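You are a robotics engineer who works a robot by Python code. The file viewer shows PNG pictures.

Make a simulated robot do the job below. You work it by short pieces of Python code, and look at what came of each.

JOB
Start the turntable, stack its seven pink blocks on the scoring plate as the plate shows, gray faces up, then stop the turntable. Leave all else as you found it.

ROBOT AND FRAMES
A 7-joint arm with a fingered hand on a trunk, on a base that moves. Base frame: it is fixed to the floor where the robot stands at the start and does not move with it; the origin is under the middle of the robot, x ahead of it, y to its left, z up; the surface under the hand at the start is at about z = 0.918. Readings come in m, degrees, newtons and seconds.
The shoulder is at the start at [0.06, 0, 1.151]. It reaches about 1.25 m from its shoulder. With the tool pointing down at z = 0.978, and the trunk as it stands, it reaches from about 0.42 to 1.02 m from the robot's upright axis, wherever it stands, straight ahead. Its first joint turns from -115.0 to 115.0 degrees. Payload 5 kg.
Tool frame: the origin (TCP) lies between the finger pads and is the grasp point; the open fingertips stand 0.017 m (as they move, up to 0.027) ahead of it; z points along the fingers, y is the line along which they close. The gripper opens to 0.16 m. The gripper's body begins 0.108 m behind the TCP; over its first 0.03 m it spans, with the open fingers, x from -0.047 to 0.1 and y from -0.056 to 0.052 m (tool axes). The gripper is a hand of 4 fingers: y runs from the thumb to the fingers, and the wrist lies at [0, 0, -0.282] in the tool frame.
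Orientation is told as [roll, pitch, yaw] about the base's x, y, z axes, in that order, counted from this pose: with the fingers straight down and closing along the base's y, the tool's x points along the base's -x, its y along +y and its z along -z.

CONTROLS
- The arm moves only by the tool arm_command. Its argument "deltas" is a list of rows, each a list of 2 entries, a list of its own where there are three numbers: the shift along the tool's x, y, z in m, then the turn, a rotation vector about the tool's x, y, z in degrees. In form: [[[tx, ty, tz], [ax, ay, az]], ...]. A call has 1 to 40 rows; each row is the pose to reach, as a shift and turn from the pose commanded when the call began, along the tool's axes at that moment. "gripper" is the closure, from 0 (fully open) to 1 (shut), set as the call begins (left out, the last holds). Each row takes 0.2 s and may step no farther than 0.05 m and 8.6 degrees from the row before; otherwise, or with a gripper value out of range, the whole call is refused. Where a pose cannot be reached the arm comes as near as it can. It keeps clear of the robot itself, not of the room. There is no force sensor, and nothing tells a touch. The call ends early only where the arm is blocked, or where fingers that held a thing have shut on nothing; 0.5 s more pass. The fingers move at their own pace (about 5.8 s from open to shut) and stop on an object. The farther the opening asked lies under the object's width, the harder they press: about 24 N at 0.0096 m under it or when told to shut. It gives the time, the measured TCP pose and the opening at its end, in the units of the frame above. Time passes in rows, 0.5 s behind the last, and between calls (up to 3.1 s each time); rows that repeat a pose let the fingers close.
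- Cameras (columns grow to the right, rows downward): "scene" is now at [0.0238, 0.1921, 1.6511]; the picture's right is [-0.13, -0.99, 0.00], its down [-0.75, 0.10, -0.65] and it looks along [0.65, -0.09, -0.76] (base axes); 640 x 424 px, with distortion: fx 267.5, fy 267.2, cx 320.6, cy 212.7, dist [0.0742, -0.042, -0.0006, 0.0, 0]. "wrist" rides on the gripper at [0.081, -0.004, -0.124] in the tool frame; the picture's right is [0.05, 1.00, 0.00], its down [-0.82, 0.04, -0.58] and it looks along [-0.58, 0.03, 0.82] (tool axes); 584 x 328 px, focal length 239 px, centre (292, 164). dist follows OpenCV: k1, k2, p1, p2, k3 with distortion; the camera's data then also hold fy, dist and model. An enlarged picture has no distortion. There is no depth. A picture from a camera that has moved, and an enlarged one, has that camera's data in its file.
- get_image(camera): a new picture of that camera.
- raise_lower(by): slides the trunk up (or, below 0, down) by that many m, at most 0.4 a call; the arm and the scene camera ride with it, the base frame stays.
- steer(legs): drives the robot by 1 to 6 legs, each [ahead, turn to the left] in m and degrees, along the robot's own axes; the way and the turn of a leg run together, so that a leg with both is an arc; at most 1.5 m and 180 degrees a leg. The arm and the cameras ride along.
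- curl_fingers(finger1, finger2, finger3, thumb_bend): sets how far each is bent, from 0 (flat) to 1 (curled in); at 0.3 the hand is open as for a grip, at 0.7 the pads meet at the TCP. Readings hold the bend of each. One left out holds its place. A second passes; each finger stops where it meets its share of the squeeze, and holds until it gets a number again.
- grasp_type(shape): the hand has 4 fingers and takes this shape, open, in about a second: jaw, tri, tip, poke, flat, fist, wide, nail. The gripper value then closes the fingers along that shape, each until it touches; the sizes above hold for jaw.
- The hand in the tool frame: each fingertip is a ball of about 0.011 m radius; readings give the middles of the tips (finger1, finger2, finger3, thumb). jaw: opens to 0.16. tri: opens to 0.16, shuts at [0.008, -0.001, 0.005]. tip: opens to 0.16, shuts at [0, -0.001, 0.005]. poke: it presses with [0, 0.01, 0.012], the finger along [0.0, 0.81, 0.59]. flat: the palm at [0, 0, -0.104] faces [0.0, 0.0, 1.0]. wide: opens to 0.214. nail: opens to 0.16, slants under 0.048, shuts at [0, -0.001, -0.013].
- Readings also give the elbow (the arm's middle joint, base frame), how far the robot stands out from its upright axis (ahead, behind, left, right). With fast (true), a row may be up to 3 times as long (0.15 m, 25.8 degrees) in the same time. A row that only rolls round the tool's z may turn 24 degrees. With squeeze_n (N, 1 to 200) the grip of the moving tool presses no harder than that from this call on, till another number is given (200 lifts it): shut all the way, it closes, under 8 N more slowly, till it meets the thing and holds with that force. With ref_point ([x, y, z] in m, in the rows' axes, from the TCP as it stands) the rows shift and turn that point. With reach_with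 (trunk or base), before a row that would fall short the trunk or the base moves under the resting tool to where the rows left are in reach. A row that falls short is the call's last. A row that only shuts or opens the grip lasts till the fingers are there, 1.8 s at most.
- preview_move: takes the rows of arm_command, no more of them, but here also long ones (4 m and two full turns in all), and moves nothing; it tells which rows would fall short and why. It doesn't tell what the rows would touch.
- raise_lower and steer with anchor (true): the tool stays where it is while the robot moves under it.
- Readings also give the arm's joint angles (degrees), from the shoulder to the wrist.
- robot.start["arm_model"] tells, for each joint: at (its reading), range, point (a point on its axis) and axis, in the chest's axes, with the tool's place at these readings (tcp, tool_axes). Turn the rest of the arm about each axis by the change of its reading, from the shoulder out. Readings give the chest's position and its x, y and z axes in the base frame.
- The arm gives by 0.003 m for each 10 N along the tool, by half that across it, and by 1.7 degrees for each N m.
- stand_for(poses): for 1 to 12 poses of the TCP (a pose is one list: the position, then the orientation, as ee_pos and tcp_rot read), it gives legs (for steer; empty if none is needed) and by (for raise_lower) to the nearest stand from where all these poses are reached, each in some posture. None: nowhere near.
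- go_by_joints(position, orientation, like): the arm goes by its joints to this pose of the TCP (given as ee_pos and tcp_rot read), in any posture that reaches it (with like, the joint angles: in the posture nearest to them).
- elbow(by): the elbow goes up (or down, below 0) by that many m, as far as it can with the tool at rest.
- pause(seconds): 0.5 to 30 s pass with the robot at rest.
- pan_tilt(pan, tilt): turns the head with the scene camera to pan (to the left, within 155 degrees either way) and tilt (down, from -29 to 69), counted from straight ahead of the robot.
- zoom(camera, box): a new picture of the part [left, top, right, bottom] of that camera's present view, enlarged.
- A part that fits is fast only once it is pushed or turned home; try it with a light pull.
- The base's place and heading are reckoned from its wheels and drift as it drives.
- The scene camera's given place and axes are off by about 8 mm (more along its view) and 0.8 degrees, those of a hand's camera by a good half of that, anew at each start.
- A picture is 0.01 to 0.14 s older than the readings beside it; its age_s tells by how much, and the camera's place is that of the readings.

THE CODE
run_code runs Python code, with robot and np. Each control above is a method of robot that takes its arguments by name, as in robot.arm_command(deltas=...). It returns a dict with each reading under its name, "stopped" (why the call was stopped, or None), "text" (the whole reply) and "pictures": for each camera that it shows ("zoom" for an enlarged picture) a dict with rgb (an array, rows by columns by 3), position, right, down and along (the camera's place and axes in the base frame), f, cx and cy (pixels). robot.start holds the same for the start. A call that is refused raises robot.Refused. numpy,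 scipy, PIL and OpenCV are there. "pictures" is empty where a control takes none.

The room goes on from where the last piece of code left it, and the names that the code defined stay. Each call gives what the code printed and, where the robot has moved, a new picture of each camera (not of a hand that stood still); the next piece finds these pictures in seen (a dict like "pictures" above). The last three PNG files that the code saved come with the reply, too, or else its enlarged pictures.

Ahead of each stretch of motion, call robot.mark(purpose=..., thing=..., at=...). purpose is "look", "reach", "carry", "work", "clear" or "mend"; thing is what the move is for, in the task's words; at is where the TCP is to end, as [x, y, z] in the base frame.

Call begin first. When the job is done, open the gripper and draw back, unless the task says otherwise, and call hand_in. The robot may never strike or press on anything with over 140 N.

Request:
begin()

```text
The code runs in /workdir/runs/start0.
t: 0.0
ee_pos: [0.6473, 0.1034, 1.1191]
tcp_rot: [0.0, -0.1, -0.1]
finger_gap: 0.1601
shape: jaw
bend: [0.3, 0.3, 0.3, 0.3]
fingertips: [[0.0304, 0.0896, 0.0077], [0.0003, 0.0906, 0.0064], [-0.03, 0.0901, 0.0069], [-0.0003, -0.0922, 0.0036]]
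joint angles: [5.2, 17.5, 18.3, 106.1, -6.5, 57.4, -74.2]
elbow: [0.2483, -0.0048, 1.6148]
trunk travel left (down, up): [-0.506, 0.484]
robot x, y, heading: [0.001, 0.0028, 0.1]
stands out: [0.708, 0.31, 0.35, 0.35]
chest position: [-0.0011, 0.0003, 1.1519]
chest axes: [[1.0, 0.0, -0.0001], [0.0, 1.0, -0.0001], [0.0001, 0.0001, 1.0]]
head pan, tilt: [-7.7, 49.3]
at 0 s; pictures: scene, wrist
```

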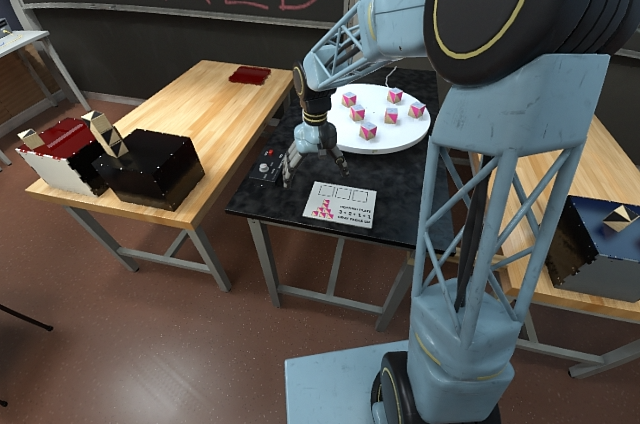

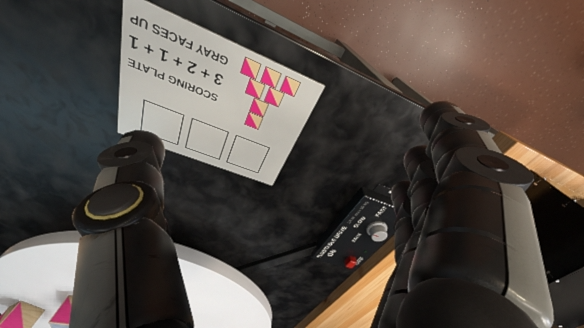

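```python
print(robot.start.keys())
print(robot.start['arm_model'])
for k,v in robot.start['pictures'].items():
    print(k,{a:b for a,b in v.items() if a!='rgb'})
from PIL import Image
z1=robot.zoom(camera='scene',box=[290,165,390,240])
z2=robot.zoom(camera='scene',box=[320,70,440,160])
z3=robot.zoom(camera='scene',box=[230,130,310,195])
for i,z in enumerate([z1,z2,z3]):
    print({a:b for a,b in z['pictures']['zoom'].items() if a!='rgb'}, z['pictures']['zoom']['rgb'].shape)
    Image.fromarray(z['pictures']['zoom']['rgb']).save(f'z{i}.png')
```

```text
dict_keys(['stopped', 'text', 't', 'ee_pos', 'tcp_rot', 'finger_gap', 'shape', 'bend', 'fingertips', 'joint angles', 'elbow', 'trunk travel left (down, up)', 'robot x, y, heading', 'stands out', 'chest position', 'chest axes', 'head pan, tilt', 'pictures', 'arm_model'])
{'at': [5.22, 17.55, 18.27, 106.06, -6.48, 57.38, -74.25], 'range': [[-112.0, 112.0], [-18.0, 155.0], [-147.0, 147.0], [2.0, 147.0], [-164.0, 164.0], [-115.0, 115.0], [-172.0, 172.0]], 'point': [[0.0599, -0.0001, -0.0999], [0.0599, -0.0001, 0.0001], [0.1049, -0.0042, 0.1429], [0.2499, -0.0039, 0.4637], [0.3931, 0.0314, 0.4204], [0.6472, 0.103, 0.2516], [0.6472, 0.103, 0.1816]], 'axis': [[0.0001, 0.0001, -1.0], [0.091, 0.9958, 0.0001], [0.3002, -0.0275, 0.9535], [-0.2113, 0.9728, 0.0946], [0.8109, 0.2285, -0.5388], [-0.2716, 0.9624, -0.0005], [0.0004, -0.0004, -1.0]], 'slides': [False, False, False, False, False, False, False], 'tcp': [0.6473, 0.1029, -0.0301], 'tool_axes': [[-1.0, -0.0001, -0.0004], [-0.0001, 1.0, -0.0004], [0.0004, -0.0004, -1.0]]}
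scene {'position': array([0.0238, 0.1921, 1.6511]), 'right': array([-1.333e-01, -9.911e-01,  1.000e-04]), 'down': array([-0.7516,  0.101 , -0.6518]), 'along': array([ 0.646 , -0.0869, -0.7584]), 'f': 267.5, 'cx': 320.6, 'cy': 212.7, 'fy': 267.2, 'dist': array([ 0.0742, -0.042 , -0.0006,  0.    ,  0.    ]), 'model': 'radial', 'age_s': 0.032}
wrist {'position': array([0.5657, 0.0982, 1.2467]), 'right': array([-5.150e-02,  9.987e-01, -4.000e-04]), 'down': array([0.8164, 0.0424, 0.576 ]), 'along': array([ 0.5753,  0.0293, -0.8175]), 'f': 239.3, 'cx': 292.0, 'cy': 164.0, 'age_s': 0.029}
{'position': array([0.0238, 0.1921, 1.6511]), 'right': array([-1.333e-01, -9.911e-01,  1.000e-04]), 'down': array([-0.7516,  0.101 , -0.6518]), 'along': array([ 0.646 , -0.0869, -0.7584]), 'f': 1508.6, 'cx': 211.4, 'cy': 268.2, 'age_s': 0.032} (422, 640, 3)
{'position': array([0.0238, 0.1921, 1.6511]), 'right': array([-1.333e-01, -9.911e-01,  1.000e-04]), 'down': array([-0.7516,  0.101 , -0.6518]), 'along': array([ 0.646 , -0.0869, -0.7584]), 'f': 1279.7, 'cx': 40.1, 'cy': 670.9, 'age_s': 0.032} (422, 640, 3)
{'position': array([0.0238, 0.1921, 1.6511]), 'right': array([-1.333e-01, -9.911e-01,  1.000e-04]), 'down': array([-0.7516,  0.101 , -0.6518]), 'along': array([ 0.646 , -0.0869, -0.7584]), 'f': 1747.0, 'cx': 647.7, 'cy': 536.7, 'age_s': 0.032} (422, 640, 3)
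at 0 s; pictures: z0.png, z1.png, z2.png
```

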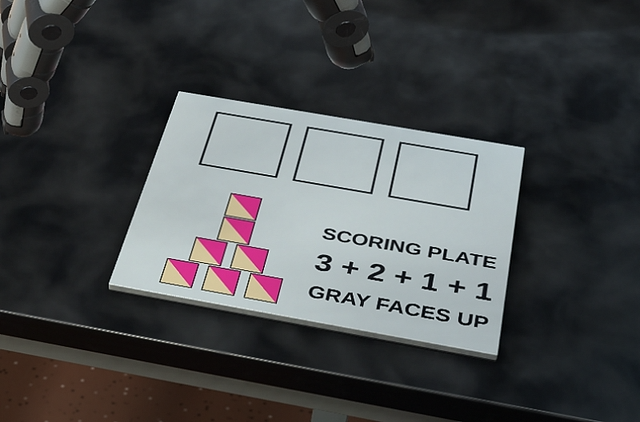

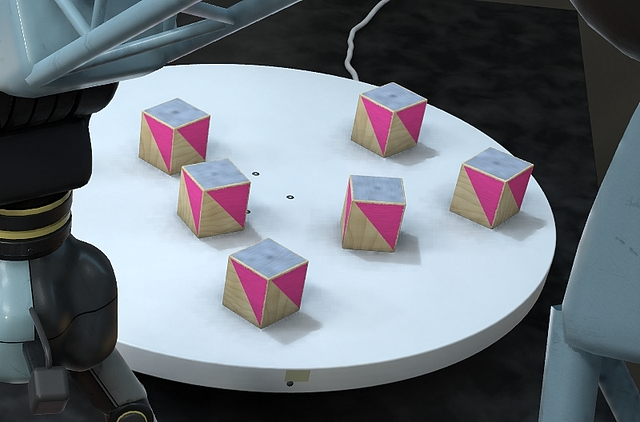

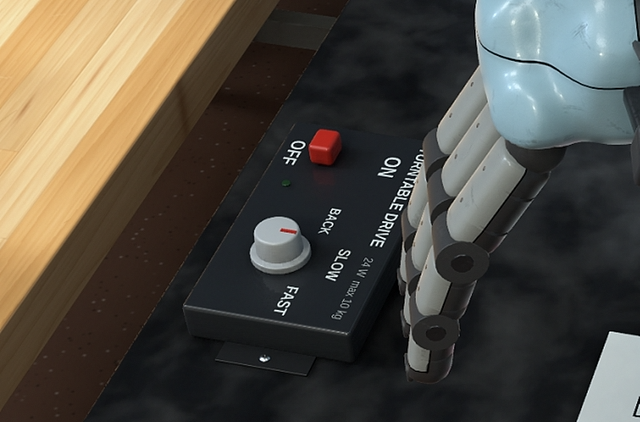

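```python
def Z(cam,box,name=None):
    z=robot.zoom(camera=cam,box=box)['pictures']['zoom']
    if name: Image.fromarray(z['rgb']).save(name+'.png')
    return z
zs_plate=z1['pictures']['zoom']; zs_tt=z2['pictures']['zoom']; zs_box=z3['pictures']['zoom']
zs_box2=Z('scene',[245,140,295,185],'a')
zw_box=Z('wrist',[305,180,415,290],'b')
zw_plate=Z('wrist',[105,0,345,195],'c')
for z in (zs_box2,zw_box,zw_plate): print({a:b for a,b in z.items() if a!='rgb'},z['rgb'].shape)
```

```text
{'position': array([0.0238, 0.1921, 1.6511]), 'right': array([-1.333e-01, -9.911e-01,  1.000e-04]), 'down': array([-0.7516,  0.101 , -0.6518]), 'along': array([ 0.646 , -0.0869, -0.7584]), 'f': 2525.0, 'cx': 794.2, 'cy': 682.5, 'age_s': 0.032} (422, 640, 3)
{'position': array([0.5657, 0.0982, 1.2467]), 'right': array([-5.150e-02,  9.987e-01, -4.000e-04]), 'down': array([0.8164, 0.0424, 0.576 ]), 'along': array([ 0.5753,  0.0293, -0.8175]), 'f': 713.6, 'cx': 89.2, 'cy': -47.7, 'age_s': 0.029} (328, 584, 3)
{'position': array([0.5657, 0.0982, 1.2467]), 'right': array([-5.150e-02,  9.987e-01, -4.000e-04]), 'down': array([0.8164, 0.0424, 0.576 ]), 'along': array([ 0.5753,  0.0293, -0.8175]), 'f': 402.5, 'cx': 404.7, 'cy': 275.9, 'age_s': 0.029} (328, 584, 3)
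at 0 s; pictures: a.png, b.png, c.png
```

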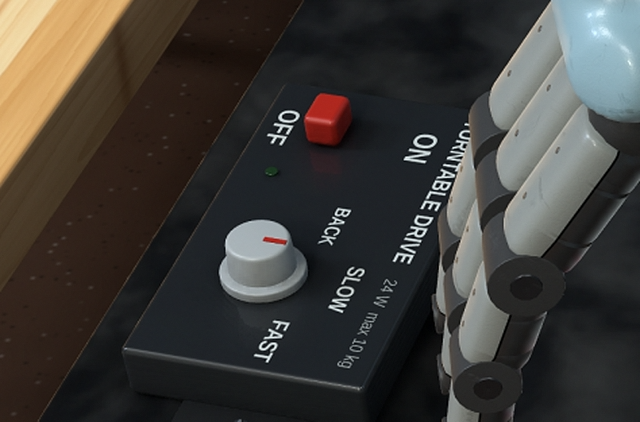

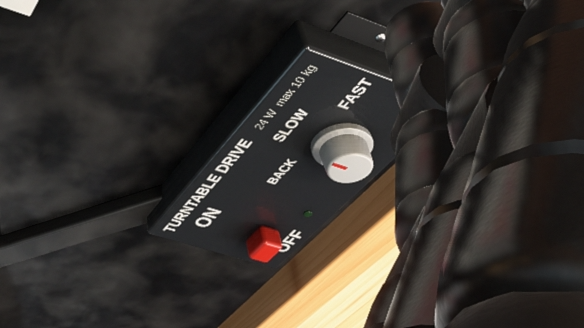

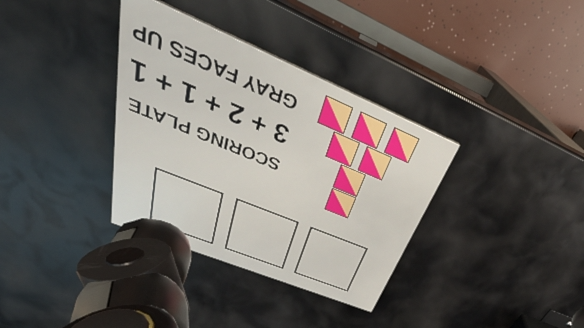

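```python
import cv2
from scipy.spatial.transform import Rotation as Rot
np.set_printoptions(precision=4,suppress=True,linewidth=160)
def ray(p,u,v):
    if 'dist' in p and p['dist'] is not None:
        K=np.array([[p['f'],0,p['cx']],[0,p.get('fy',p['f']),p['cy']],[0,0,1]])
        x,y=cv2.undistortPoints(np.array([[[u,v]]],float),K,np.array(p['dist'],float))[0,0]
    else:
        x=(u-p['cx'])/p['f']; y=(v-p['cy'])/p['f']
    d=np.array(p['along'])+x*np.array(p['right'])+y*np.array(p['down'])
    return np.array(p['position'],float),d/np.linalg.norm(d)
def onz(p,u,v,z):
    o,d=ray(p,u,v); return o+d*(z-o[2])/d[2]
def proj(p,P):
    P=np.atleast_2d(P)-np.array(p['position'])
    X=np.stack([P@np.array(p['right']),P@np.array(p['down']),P@np.array(p['along'])],1)
    if 'dist' in p and p['dist'] is not None:
        K=np.array([[p['f'],0,p['cx']],[0,p.get('fy',p['f']),p['cy']],[0,0,1]])
        return cv2.projectPoints(X,np.zeros(3),np.zeros(3),K,np.array(p['dist'],float))[0][:,0]
    return np.stack([p['cx']+p['f']*X[:,0]/X[:,2],p['cy']+p['f']*X[:,1]/X[:,2]],1)
def tri(*obs):
    A=np.zeros((3,3));b=np.zeros(3);R=[]
    for p,u,v in obs:
        o,d=ray(p,u,v);M=np.eye(3)-np.outer(d,d);A+=M;b+=M@o;R.append((o,M))
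    P=np.linalg.solve(A,b)
    return P,[round(float(np.linalg.norm(M@(P-o))),4) for o,M in R]
print('plate corners')
print(tri((zs_plate,179,92),(zw_plate,372,311)))
print(tri((zs_plate,109,285),(zw_plate,459,144)))
print(tri((zs_plate,524,147),(zw_plate,112,222)))
print('squares')
for a,b in [((216,112),(351,290)),((292,124),(295,272)),((276,177),(309,228)),((200,164),(367,249)),((308,127),(283,267)),((383,139),(226,248)),((372,193),(237,199)),((293,181),(298,222)),((400,142),(212,243)),((388,197),(223,194)),((469,210),(156,168))]:
    print(tri((zs_plate,*a),(zw_plate,*b)))
print('lever top',tri((zs_box2,327,107),(zw_box,266,248)))
print('led',tri((zs_box2,271,171),(zw_box,308,214)))
print('knob top',tri((zs_box2,258,239),(zw_box,349,169)))
print('box corner',tri((zs_box2,361,389),(zw_box,307,48)))
print('ON',tri((zs_box2,420,149),(zw_box,208,218)))
print('OFF',tri((zs_box2,284,127),(zw_box,290,241)))
print('screw',tri((zs_box,264,358),(zw_box,381,37)))
```

```text
plate corners
(array([0.984 , 0.0792, 0.758 ]), [0.0121, 0.0121])
(array([0.6833, 0.1643, 0.8648]), [0.0095, 0.0095])
(array([ 0.7218, -0.122 ,  0.9443]), [0.0161, 0.0161])
squares
(array([0.8875, 0.0582, 0.8265]), [0.014, 0.014])
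(array([0.7995, 0.0142, 0.9027]), [0.0177, 0.0177])
(array([0.7592, 0.0302, 0.8877]), [0.018, 0.018])
(array([0.817 , 0.0801, 0.8399]), [0.0139, 0.0139])
(array([0.7852, 0.0062, 0.9136]), [0.0178, 0.0178])
(array([ 0.7495, -0.0359,  0.9348]), [0.0176, 0.0176])
(array([ 0.7135, -0.0243,  0.9169]), [0.0174, 0.0174])
(array([0.7497, 0.0207, 0.8929]), [0.0175, 0.0175])
(array([ 0.7423, -0.0454,  0.9383]), [0.0176, 0.0176])
(array([ 0.7072, -0.0337,  0.9196]), [0.018, 0.018])
(array([ 0.6826, -0.0801,  0.9278]), [0.017, 0.017])
lever top (array([1.1106, 0.2825, 0.8805]), [0.014, 0.014])
led (array([1.0825, 0.3148, 0.8652]), [0.0137, 0.0137])
knob top (array([0.9963, 0.3188, 0.8886]), [0.011, 0.011])
box corner (array([0.9204, 0.2781, 0.8477]), [0.0047, 0.0047])
ON (array([1.1238, 0.2396, 0.8418]), [0.0155, 0.0155])
OFF (array([1.1129, 0.306 , 0.8703]), [0.0151, 0.0151])
screw (array([0.9145, 0.3358, 0.8383]), [0.0049, 0.0049])
at 0 s; pictures: none, as the robot has not moved
```

```python
pairs=[((179,92),(372,311)),((109,285),(459,144)),((524,147),(112,222)),((216,112),(351,290)),((292,124),(295,272)),((276,177),(309,228)),((200,164),(367,249)),((308,127),(283,267)),((383,139),(226,248)),((372,193),(237,199)),((293,181),(298,222)),((400,142),(212,243)),((388,197),(223,194)),((469,210),(156,168))]
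for a,b in pairs:
    print(onz(zs_plate,*a,0.922),onz(zw_plate,*b,0.922))
w0=robot.start['pictures']['wrist']; s0=robot.start['pictures']['scene']
print(onz(w0,273,185,0.922),onz(w0,325,85,0.922),onz(s0,314,181,0.922),onz(s0,302,216,0.922))
print(robot.start['text'])
```

```text
[0.811  0.1094 0.922 ] [0.8411 0.0778 0.922 ]
[0.6396 0.1745 0.922 ] [0.6628 0.1466 0.922 ]
[ 0.7248 -0.1181  0.922 ] [ 0.7485 -0.1569  0.922 ]
[0.7872 0.0862 0.922 ] [0.8144 0.0565 0.922 ]
[0.7682 0.0355 0.922 ] [0.7951 0.0022 0.922 ]
[0.7192 0.0548 0.922 ] [0.7454 0.0201 0.922 ]
[0.7381 0.1038 0.922 ] [0.7651 0.0728 0.922 ]
[0.7638 0.025  0.922 ] [ 0.7898 -0.0088  0.922 ]
[ 0.7453 -0.0241  0.922 ] [ 0.7708 -0.0598  0.922 ]
[ 0.696  -0.0062  0.922 ] [ 0.72   -0.0401  0.922 ]
[0.714  0.0441 0.922 ] [0.7398 0.0107 0.922 ]
[ 0.7408 -0.035   0.922 ] [ 0.766  -0.0717  0.922 ]
[ 0.691 -0.016  0.922] [ 0.7159 -0.0513  0.922 ]
[ 0.6724 -0.0665  0.922 ] [ 0.6954 -0.102   0.922 ]
[0.8413 0.0786 0.922 ] [0.6619 0.1475 0.922 ] [0.8141 0.1124 0.922 ] [0.6383 0.1762 0.922 ]
t: 0.0
ee_pos: [0.6473, 0.1034, 1.1191]
tcp_rot: [0.0, -0.1, -0.1]
finger_gap: 0.1601
shape: jaw
bend: [0.3, 0.3, 0.3, 0.3]
fingertips: [[0.0304, 0.0896, 0.0077], [0.0003, 0.0906, 0.0064], [-0.03, 0.0901, 0.0069], [-0.0003, -0.0922, 0.0036]]
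joint angles: [5.2, 17.5, 18.3, 106.1, -6.5, 57.4, -74.2]
elbow: [0.2483, -0.0048, 1.6148]
trunk travel left (down, up): [-0.506, 0.484]
robot x, y, heading: [0.001, 0.0028, 0.1]
stands out: [0.708, 0.31, 0.35, 0.35]
chest position: [-0.0011, 0.0003, 1.1519]
chest axes: [[1.0, 0.0, -0.0001], [0.0, 1.0, -0.0001], [0.0001, 0.0001, 1.0]]
head pan, tilt: [-7.7, 49.3]
at 0 s; pictures: none, as the robot has not moved
```

```python
R0=np.diag([-1.,1,-1])
def Rtool(rpy): return Rot.from_euler('xyz',rpy,degrees=True).as_matrix()@R0
def rpy_of(R): return Rot.from_matrix(R@R0.T).as_euler('xyz',degrees=True)
st=robot.start
def tips_w(r):
    return np.array(r['ee_pos'])+np.array(r['fingertips'])@Rtool(r['tcp_rot']).T
def overlay(p,pts,rad=0.011,scale=1,name=None,col=(0,255,0)):
    im=p['rgb'].copy()
    if scale!=1: im=cv2.resize(im,None,fx=scale,fy=scale,interpolation=cv2.INTER_CUBIC)
    uv=proj(p,pts)
    for P,(u,v) in zip(np.atleast_2d(pts),uv):
        d=(P-p['position'])@p['along']
        c=(int(round((u+.5)*scale-.5)),int(round((v+.5)*scale-.5)))
        cv2.circle(im,c,max(1,int(round(rad*p['f']/d*scale))),col,1); cv2.circle(im,c,1,col,-1)
    if name: Image.fromarray(im).save(name+'.png')
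    return im
zs_h=Z('scene',[270,130,365,195])
overlay(zs_h,tips_w(st),name='a',scale=2)
overlay(w0,tips_w(st),name='b',scale=2)
print(tips_w(st))
```

```text
[[0.6171 0.1931 1.1113]
 [0.6472 0.194  1.1127]
 [0.6775 0.1934 1.1123]
 [0.6474 0.0112 1.1155]]
at 0 s; pictures: a.png, b.png
```

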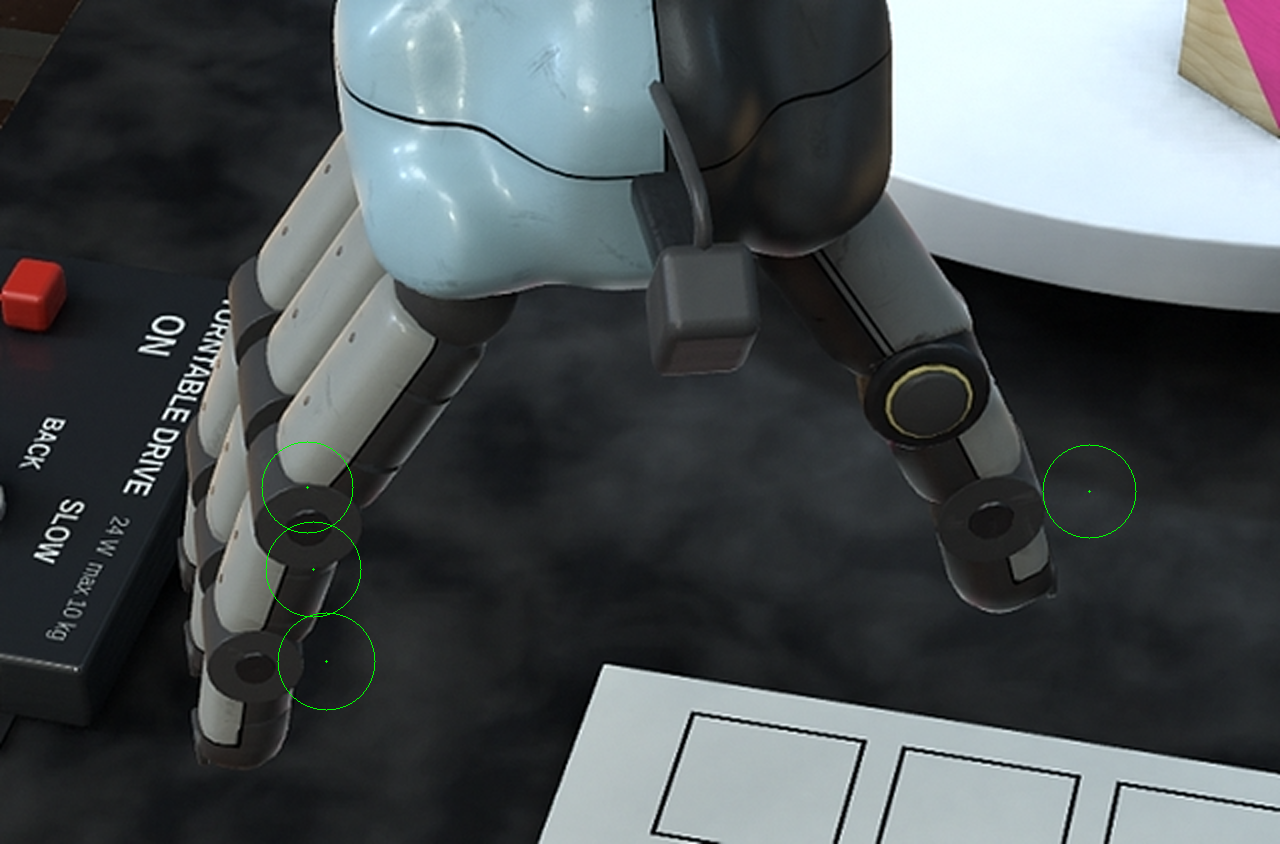

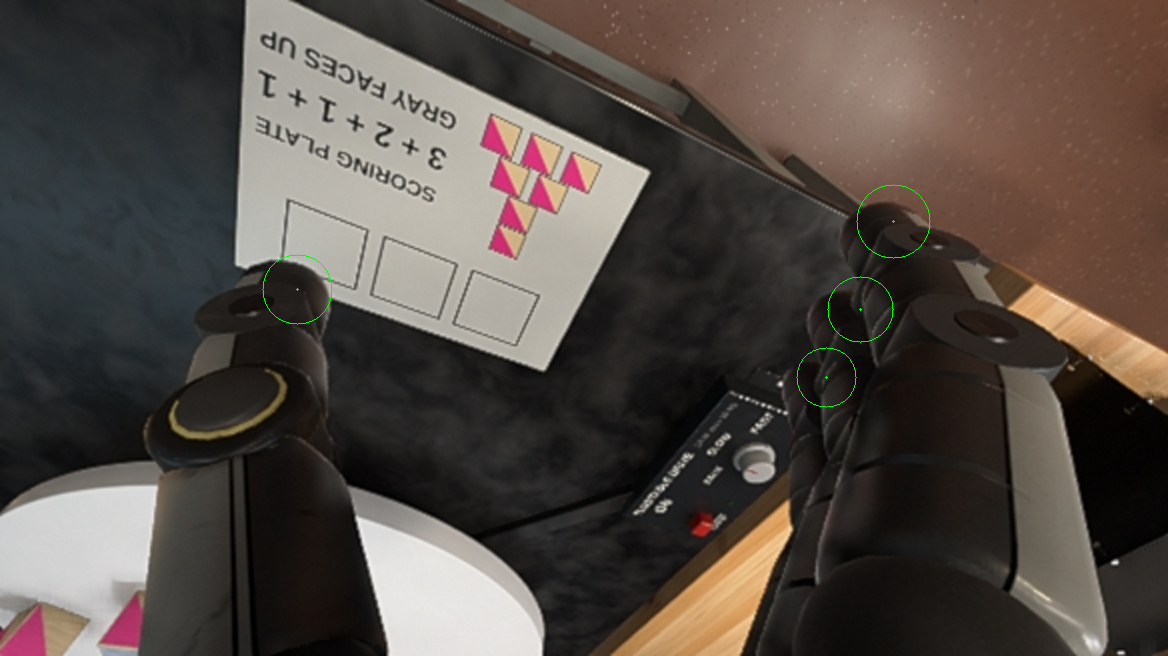

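```python
zs_base=Z('scene',[200,190,520,424],'a')
zs_tab=Z('scene',[210,55,470,260],'b')
zw_tt=Z('wrist',[0,200,290,328],'c')
```

```text
at 0 s; pictures: a.png, b.png, c.png
```

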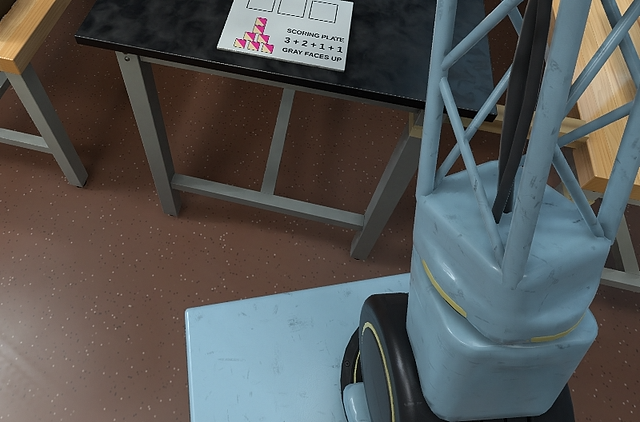

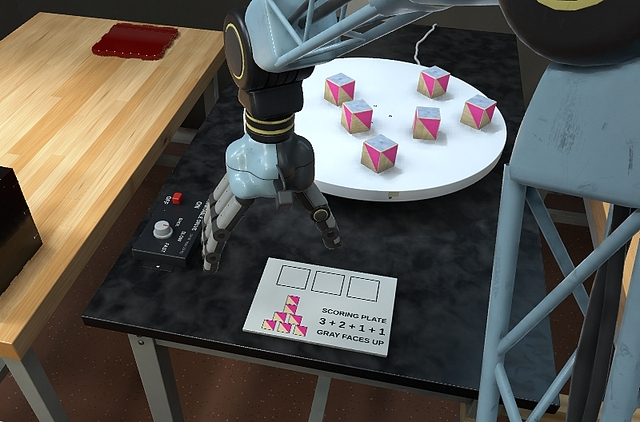

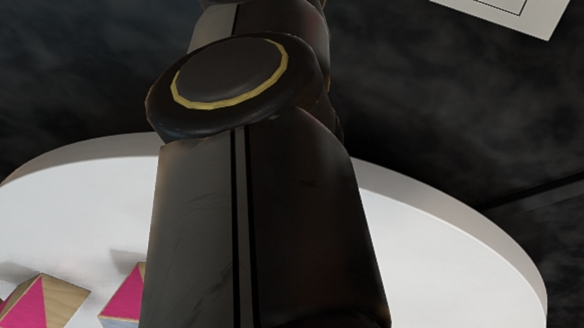

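```python
from scipy.optimize import least_squares
def corr(p,c):
    R=np.stack([p['right'],p['down'],p['along']],1).astype(float)
    U,_,Vt=np.linalg.svd(R);R=U@Vt
    R2=R@Rot.from_rotvec(c[3:]).as_matrix()
    q=dict(p);q['position']=np.array(p['position'])+R@c[:3];q['right'],q['down'],q['along']=R2.T
    return q
tw=tips_w(st)
def res(x):
    cs,cw,zp=x[:6],x[6:12],x[12]
    r=[]
    S=corr(zs_plate,cs);W=corr(zw_plate,cw)
    for a,b in pairs:
        r+=list((onz(S,*a,zp)-onz(W,*b,zp))[:2]/0.001)
    S2=corr(zs_box2,cs);W2=corr(zw_box,cw)
    for a,b in [((271,171),(308,214)),((361,389),(307,48)),((420,149),(208,218)),((284,127),(290,241))]:
        r+=list((onz(S2,*a,x[13])-onz(W2,*b,x[13]))[:2]/0.0015)
    H=corr(zs_h,cs)
    r+=list((proj(H,tw[[0,3]])-np.array([[243,722],[997,563]])/2).ravel()/3)
    Wf=corr(w0,cw)
    r+=list((proj(Wf,tw)-np.array([[877,238],[839,324],[812,392],[294,295]])/2).ravel()/3)
    r+=list(cs/np.array([.008,.008,.012,.014,.014,.014]))+list(cw/np.array([.004,.004,.006,.008,.008,.008]))+[(zp-0.923)/0.005]
    return np.array(r)
sol=least_squares(res,np.r_[np.zeros(12),0.922,0.96])
print(sol.x,np.degrees(sol.x[3:6]),np.degrees(sol.x[9:12]));print(sol.fun)
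CS,CW=sol.x[:6],sol.x[6:12]
def topview(p,z,x0,x1,y0,y1,s=0.002,grid=0.1):
    xs=np.arange(x1,x0,-s);ys=np.arange(y1,y0,-s)
    X,Y=np.meshgrid(xs,ys,indexing='ij')
    uv=proj(p,np.stack([X.ravel(),Y.ravel(),np.full(X.size,z)],1)).reshape(*X.shape,2).astype(np.float32)
    im=cv2.remap(p['rgb'],uv[...,0],uv[...,1],cv2.INTER_CUBIC)
    if grid:
        for gx in np.arange(np.ceil(x0/grid),x1/grid+1e-6)*grid:
            i=int(round((x1-gx)/s));cv2.line(im,(0,i),(im.shape[1],i),(0,160,0),1);cv2.putText(im,f'{gx:.2f}',(2,i-2),0,0.4,(255,255,0))
        for gy in np.arange(np.ceil(y0/grid),y1/grid+1e-6)*grid:
            j=int(round((y1-gy)/s));cv2.line(im,(j,0),(j,im.shape[0]),(0,160,0),1);cv2.putText(im,f'{gy:.2f}',(j+2,12),0,0.4,(255,255,0))
    return im
Image.fromarray(topview(corr(zs_tab,CS),0.918,0.3,1.9,-0.8,0.7)).save('a.png')
Image.fromarray(topview(corr(zs_box2,CS),sol.x[13],0.8,1.05,0.15,0.4,0.0004,0.05)).save('b.png')
B=corr(zs_base,CS)
print('legs',onz(B,172,215,0),onz(B,358,259,0),onz(B,80,186,0))
print('table corners',onz(B,75,38,.918),onz(B,497,115,.918))
for z in (0.2,0.3,0.4,0.5): print(z,onz(B,186,310,z),onz(B,408,275,z))
```

```text
[ 0.0092 -0.0079 -0.0097  0.0079  0.0141  0.0001  0.004  -0.0032 -0.002   0.0063  0.0019 -0.0056  0.9238  0.9397] [0.4528 0.8102 0.0086] [ 0.3629  0.1074 -0.3232]
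[-0.3477 -0.5094 -0.3466  0.6369  0.9261  0.0365  1.2404 -2.7539  0.4979 -0.6674 -0.9542  2.2878 -0.5663  0.0276  1.1525 -0.4239  0.4709  0.0134  0.0059
 -0.194  -0.7949  0.7183  0.611   0.6766 -1.1797  0.9487 -0.3948 -0.1214 -0.0506 -0.0021 -0.0208  0.2831 -0.7603  0.4184  0.1317 -0.4523 -0.4829  0.9462
 -0.456  -0.5911 -0.501  -0.0199  0.6343 -0.2611 -0.1286 -0.5631 -1.1184  0.8991  1.1493 -0.9888 -0.8122  0.5644  1.0101  0.0107  0.9906 -0.8061 -0.3365
  0.7917  0.2343 -0.7051  0.151 ]
legs [0.7167 0.3358 0.    ] [ 0.4883 -0.2534  0.    ] [0.8667 0.6542 0.    ]
table corners [0.7226 0.4296 0.918 ] [ 0.4355 -0.3287  0.918 ]
0.2 [0.3698 0.2907 0.2   ] [ 0.3712 -0.3273  0.2   ]
0.3 [0.346  0.2834 0.3   ] [ 0.3474 -0.2924  0.3   ]
0.4 [0.3223 0.276  0.4   ] [ 0.3235 -0.2575  0.4   ]
0.5 [0.2985 0.2687 0.5   ] [ 0.2997 -0.2227  0.5   ]
at 0 s; pictures: a.png, b.png
```

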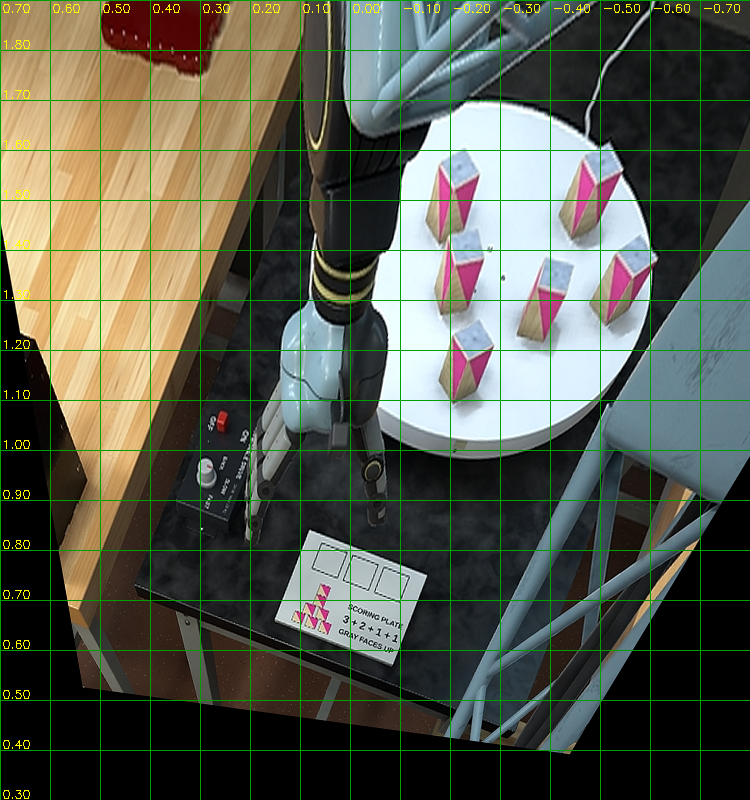

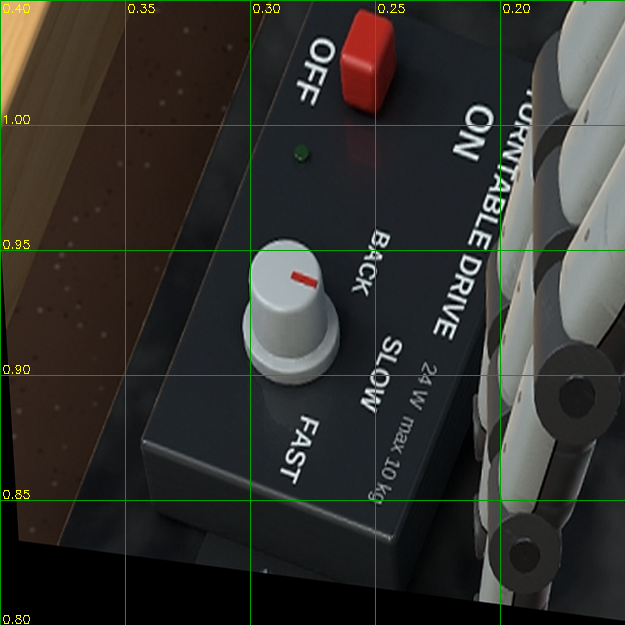

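```python
zs_r=Z('scene',[400,220,640,424],'a')
Image.fromarray(topview(corr(s0,CS),0.90,-0.1,1.3,-1.2,0.9,0.002)).save('b.png')
Image.fromarray(topview(corr(s0,CS),0.0,-0.3,1.3,-1.5,0.9,0.002)).save('c.png')
zs_bc0=Z('scene',[260,340,340,393])
print(robot.stand_for(poses=[[1.15,-0.19,1.03,0,0,-10],[1.15,-0.19,1.12,0,0,-10],[0.75,-0.02,0.96,0,0,-110],[1.0,0.25,0.98,0,0,-20]])['text'])
```

```text
legs: [[0.225, 0.0]]
by: 0.1
at 0 s; pictures: scene, wrist, a.png, b.png, c.png
```

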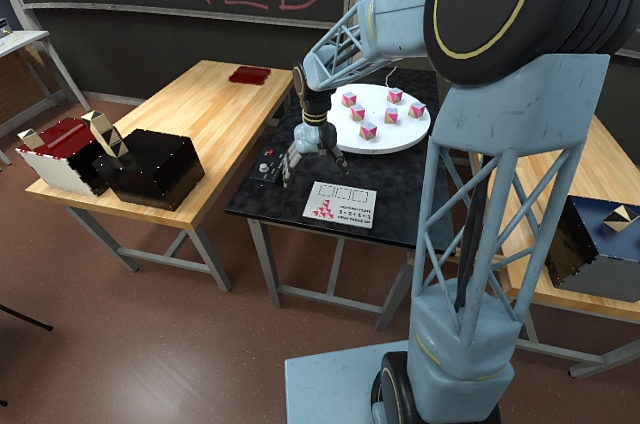

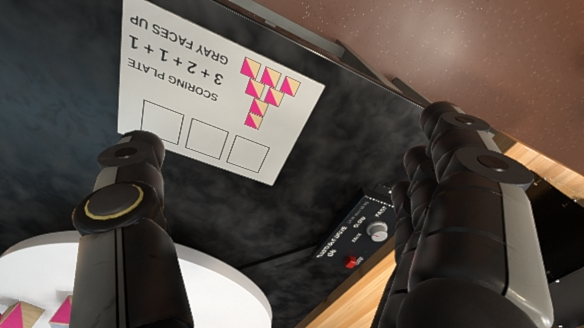

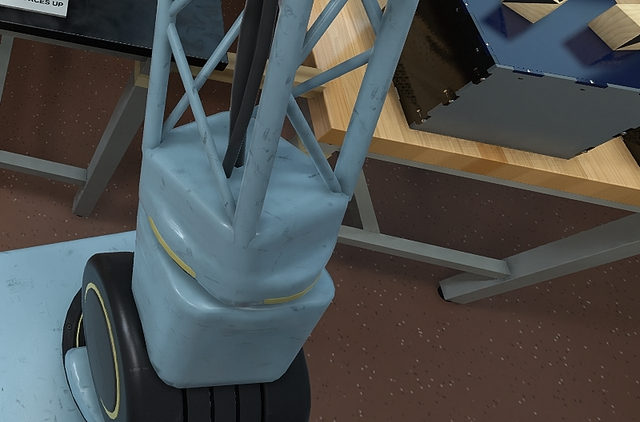

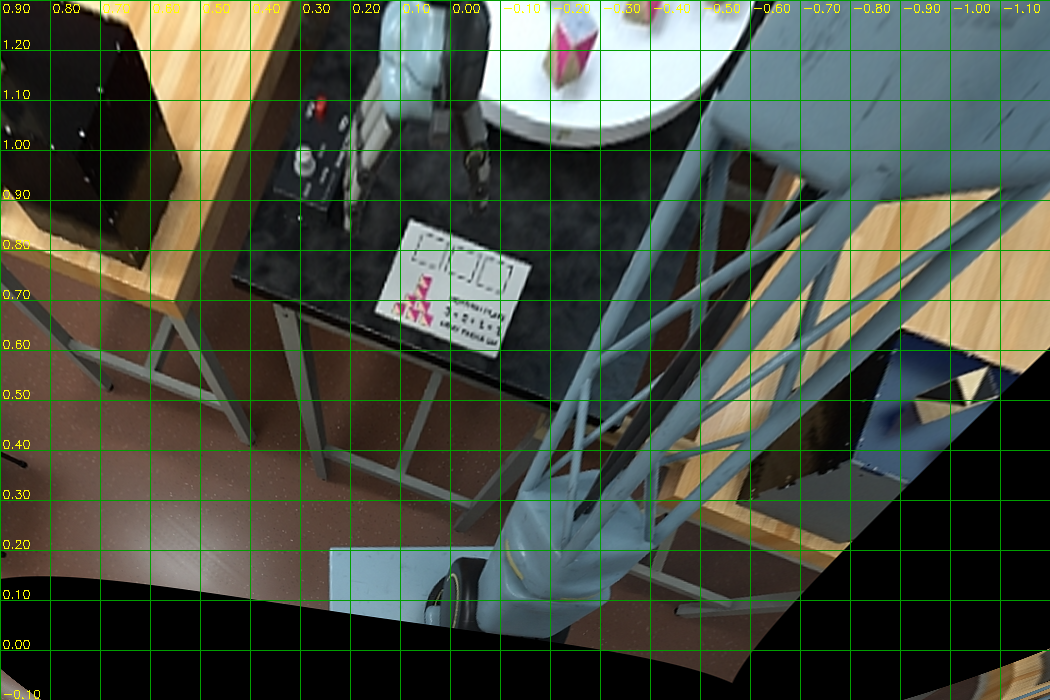

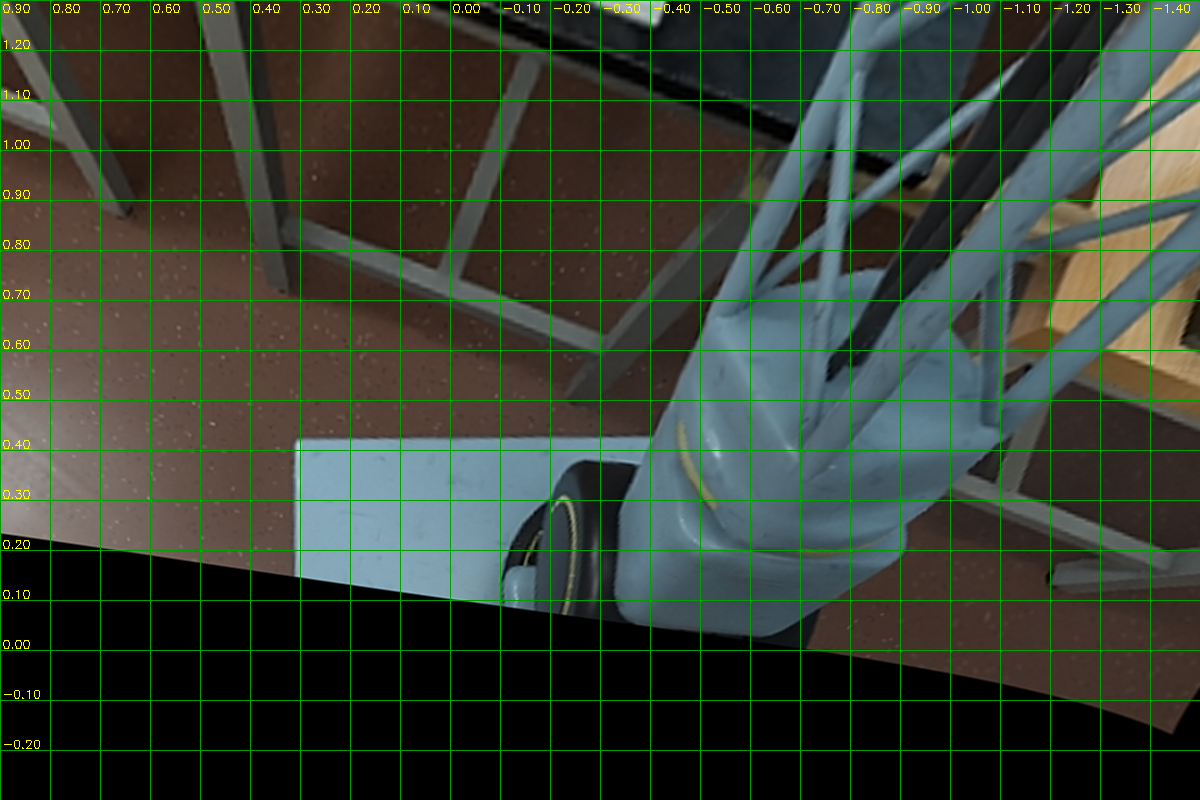

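```python
robot.mark(purpose='reach',thing='turntable switch',at=[1.0,0.25,1.0])
r=robot.raise_lower(by=0.2)
print(r['text'])
r1=r
s1=robot.get_image(camera='scene')['pictures']['scene']; w1=robot.get_image(camera='wrist')['pictures']['wrist']
zs_bc1=Z('scene',[260,340,340,393])
Image.fromarray(np.vstack([zs_bc0['rgb'],zs_bc1['rgb']])).save('a.png')
```

```text
t: 3.1
ee_pos: [0.6469, 0.1021, 1.3202]
tcp_rot: [0.0, -0.1, -0.1]
finger_gap: 0.1601
shape: jaw
bend: [0.3, 0.3, 0.3, 0.3]
fingertips: [[0.0304, 0.0896, 0.0077], [0.0003, 0.0906, 0.0064], [-0.03, 0.0901, 0.0069], [-0.0003, -0.0922, 0.0036]]
joint angles: [5.3, 17.5, 18.3, 106.2, -6.5, 57.3, -74.2]
elbow: [0.2483, -0.0033, 1.8155]
trunk travel left (down, up): [-0.706, 0.284]
robot x, y, heading: [0.001, 0.0028, 0.1]
stands out: [0.708, 0.31, 0.35, 0.35]
chest position: [-0.0001, 0.0002, 1.3505]
chest axes: [[1.0, 0.0, 0.0001], [0.0, 1.0, -0.0001], [-0.0001, 0.0001, 1.0]]
head pan, tilt: [-7.7, 49.3]
at 3 s; pictures: scene, wrist, a.png
```

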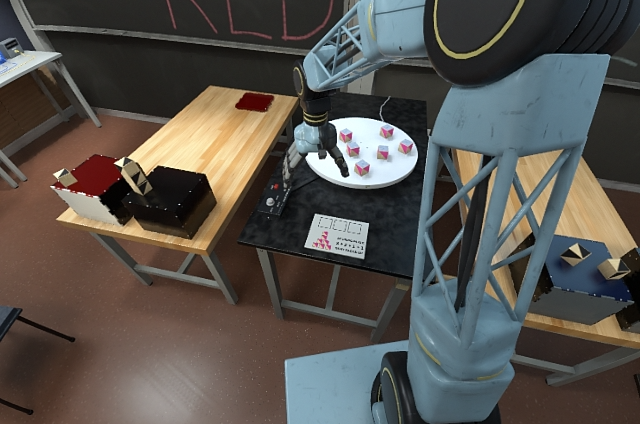

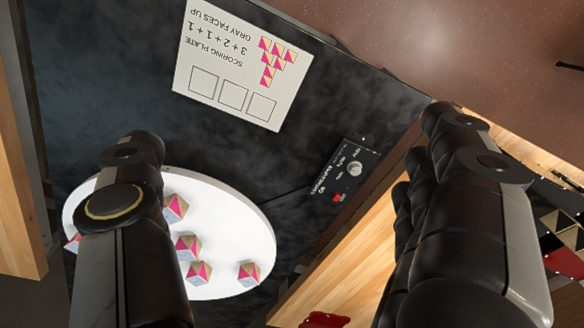

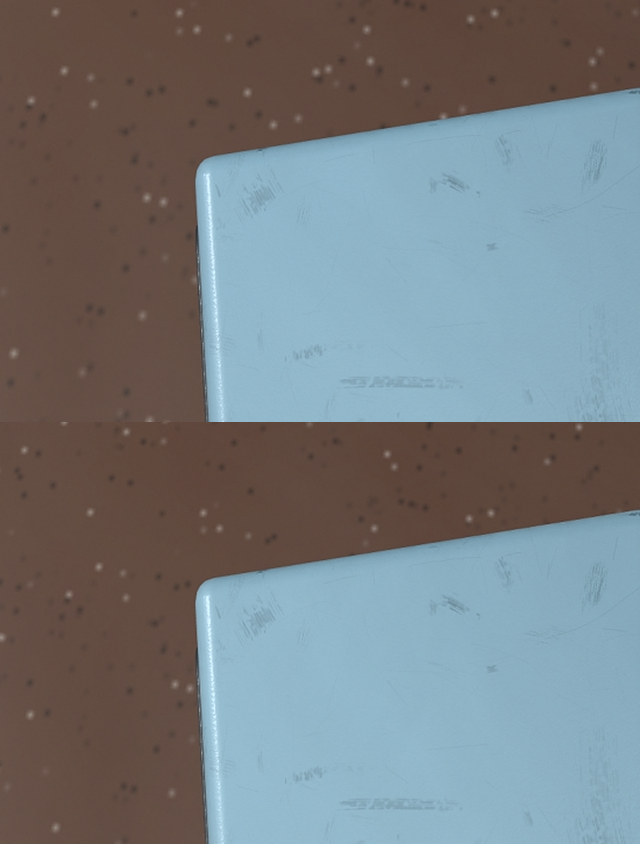

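```python
zs_plate1=Z('scene',[295,205,378,265]); zw_plate1=Z('wrist',[160,0,325,140])
zs_tt1=Z('scene',[295,108,425,195],'a'); zw_tt1=Z('wrist',[140,160,290,310],'b')
zs_box1=Z('scene',[250,175,300,220]); zw_box1=Z('wrist',[305,135,385,220],'c')
for z in (zs_plate1,zw_plate1): print({a:b for a,b in z.items() if a!='rgb'})
```

```text
{'position': array([0.0236, 0.1921, 1.8513]), 'right': array([-0.1332, -0.9911,  0.0001]), 'down': array([-0.7516,  0.101 , -0.6519]), 'along': array([ 0.6461, -0.0869, -0.7583]), 'f': 1884.6, 'cx': 208.5, 'cy': 54.4, 'age_s': 0.02}
{'position': array([0.5662, 0.0989, 1.4463]), 'right': array([-0.0514,  0.9987, -0.0019]), 'down': array([0.8152, 0.043 , 0.5774]), 'along': array([ 0.5768,  0.0282, -0.8165]), 'f': 560.7, 'cx': 408.0, 'cy': 384.2, 'age_s': 0.051}
at 3 s; pictures: a.png, b.png, c.png
```

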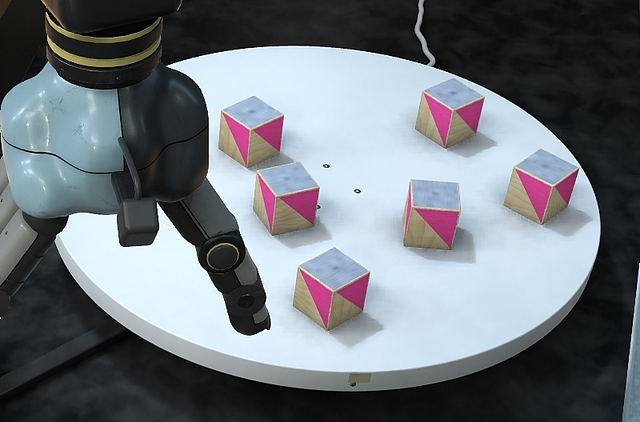

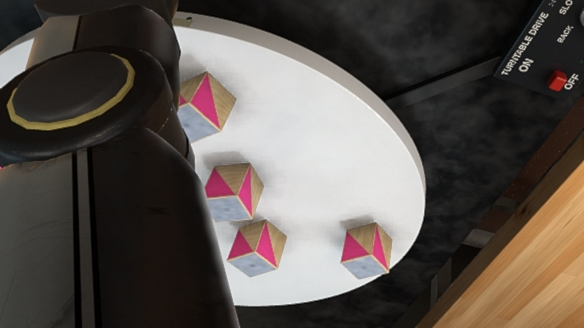

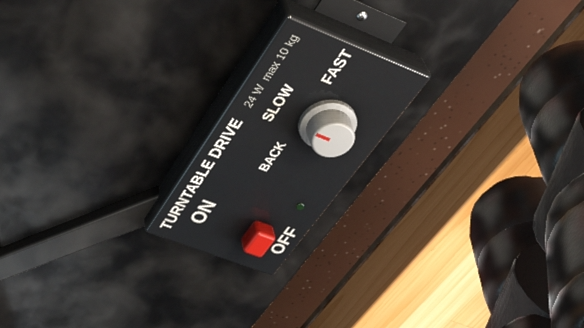

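```python
A=corr(zs_tt,CS);B=corr(zs_tt1,CS);W=corr(zw_tt1,CW)
for a,b in [((255,174),(326,166)),((290,197),(357,191)),((290,383),(353,384)),((269,280),(333,290)),((262,329),(328,331)),((174,128),(250,129)),((169,175),(247,168))]:
    print(tri((A,*a),(B,*b)))
print(tri((A,269,280),(B,333,290),(W,188,103)),tri((A,262,329),(B,328,331),(W,206,70)))
print(tri((A,174,128),(B,250,129),(W,254,252)),tri((A,169,175),(B,247,168),(W,267,220)))
```

```text
(array([ 1.2506, -0.2289,  0.9984]), [0.0003, 0.0003])
(array([ 1.1968, -0.2511,  1.0003]), [0.0001, 0.0001])
(array([ 0.9073, -0.1728,  0.988 ]), [0.0, 0.0])
(array([ 0.9817, -0.1647,  1.0444]), [0.0005, 0.0005])
(array([ 0.9711, -0.1622,  1.0015]), [0.0002, 0.0002])
(array([ 1.2549, -0.1378,  1.0511]), [0.0002, 0.0002])
(array([ 1.2539, -0.1375,  1.0015]), [0.0005, 0.0005])
(array([ 0.9777, -0.1636,  1.048 ]), [0.0009, 0.0009, 0.0014]) (array([ 0.974 , -0.1635,  0.9997]), [0.0003, 0.0008, 0.0011])
(array([ 1.2456, -0.1358,  1.0572]), [0.0014, 0.0006, 0.0016]) (array([ 1.2579, -0.1385,  1.0004]), [0.001, 0.0015, 0.0023])
at 3 s; pictures: none, as the robot has not moved
```

```python
rim=[(230,49),(300,46),(400,57),(500,95),(570,152),(600,220),(570,293),(500,345),(400,369),(300,370),(200,347),(120,307),(65,250)]
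P=np.array([onz(B,*q,1.0)[:2] for q in rim])
s=least_squares(lambda x:np.linalg.norm(P-x[:2],axis=1)-x[2],[1.2,-.2,.3]);print(s.x,s.fun)
C0=s.x[:2]
tops=[onz(B,*q,1.051) for q in [(252,112),(288,179),(334,269),(435,195),(454,94),(547,167)]]+[onz(W,364,265,1.051)]
for t in tops: print(t,np.linalg.norm(t[:2]-C0),np.degrees(np.arctan2(*(t[:2]-C0)[::-1])))
T=np.array(tops)[:,:2];print(np.linalg.norm(T[:,None]-T[None],axis=2))
```

```text
[ 1.2111 -0.2119  0.3033] [ 0.0002 -0.0031  0.0008  0.001   0.001   0.0022 -0.0027 -0.0002 -0.0018  0.0004  0.0005  0.0013  0.0004]
[ 1.288  -0.1468  1.051 ] 0.10075711891076747 40.265998899650654
[ 1.158  -0.1586  1.051 ] 0.07525712872454442 134.87684875300178
[ 1.0053 -0.1702  1.051 ] 0.2100318017206827 168.53662490933465
[ 1.1106 -0.3047  1.051 ] 0.13677781440158593 -137.26401296950843
[ 1.2954 -0.3833  1.051 ] 0.19102241349282686 -63.83247540240448
[ 1.144  -0.4389  1.051 ] 0.23672508763587424 -106.45825198437187
[1.2825 0.0072 1.051 ] 0.23045264379007113 71.95307867065752
[[0.     0.1305 0.2837 0.2375 0.2367 0.3257 0.1541]
 [0.1305 0.     0.1532 0.1536 0.2634 0.2807 0.2073]
 [0.2837 0.1532 0.     0.1709 0.36   0.3025 0.3291]
 [0.2375 0.1536 0.1709 0.     0.2007 0.1383 0.3561]
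 [0.2367 0.2634 0.36   0.2007 0.     0.1612 0.3908]
 [0.3257 0.2807 0.3025 0.1383 0.1612 0.     0.4671]
 [0.1541 0.2073 0.3291 0.3561 0.3908 0.4671 0.    ]]
at 3 s; pictures: none, as the robot has not moved
```

```python
robot.mark(purpose='reach',thing='turntable switch',at=[1.0,0.25,1.0])
r=robot.steer(legs=[[0.18,-20.7]])
print(r['text']); r2=r
```

```text
t: 5.1
ee_pos: [0.8167, -0.1658, 1.3213]
tcp_rot: [0.0, 0.0, -20.9]
finger_gap: 0.1601
shape: jaw
bend: [0.3, 0.3, 0.3, 0.3]
fingertips: [[0.0293, 0.0904, 0.0056], [-0.0004, 0.09, 0.0056], [-0.0307, 0.0901, 0.0059], [-0.0003, -0.0922, 0.0036]]
joint angles: [5.3, 17.5, 18.3, 106.1, -6.5, 57.3, -74.2]
elbow: [0.4074, -0.1242, 1.8179]
trunk travel left (down, up): [-0.706, 0.284]
robot x, y, heading: [0.1753, -0.0327, -20.7]
stands out: [0.708, 0.31, 0.35, 0.35]
chest position: [0.1749, -0.0315, 1.3509]
chest axes: [[0.934, -0.3574, 0.0001], [0.3574, 0.934, -0.0002], [0.0, 0.0003, 1.0]]
head pan, tilt: [-7.7, 49.3]
at 5 s; pictures: scene, wrist
```

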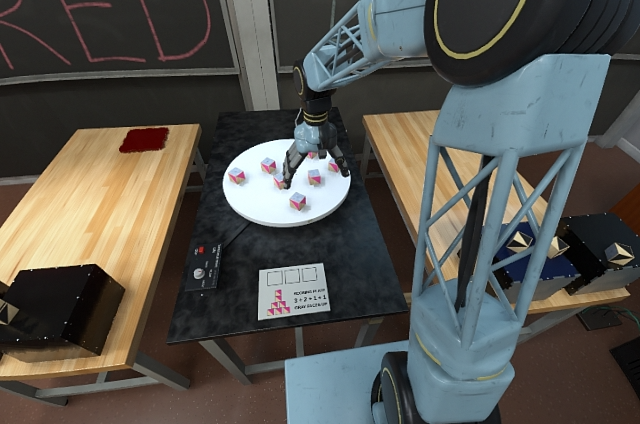

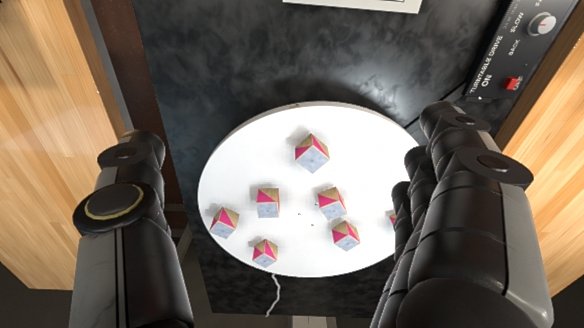

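```python
s2,w2=seen['scene'],seen['wrist']
zs_plate2=Z('scene',[250,258,338,324]); zs_tt2=Z('scene',[218,135,356,230],'a'); zs_box2=Z('scene',[180,228,230,300],'b')
zw_tt2=Z('wrist',[195,95,420,280]); zw_box2=Z('wrist',[455,0,575,110],'c')
zw_tt2b=Z('wrist',[200,125,370,272])
zs_sw2=Z('scene',[186,238,222,262]); zw_sw2=Z('wrist',[475,60,535,100])
```

```text
at 5 s; pictures: a.png, b.png, c.png
```

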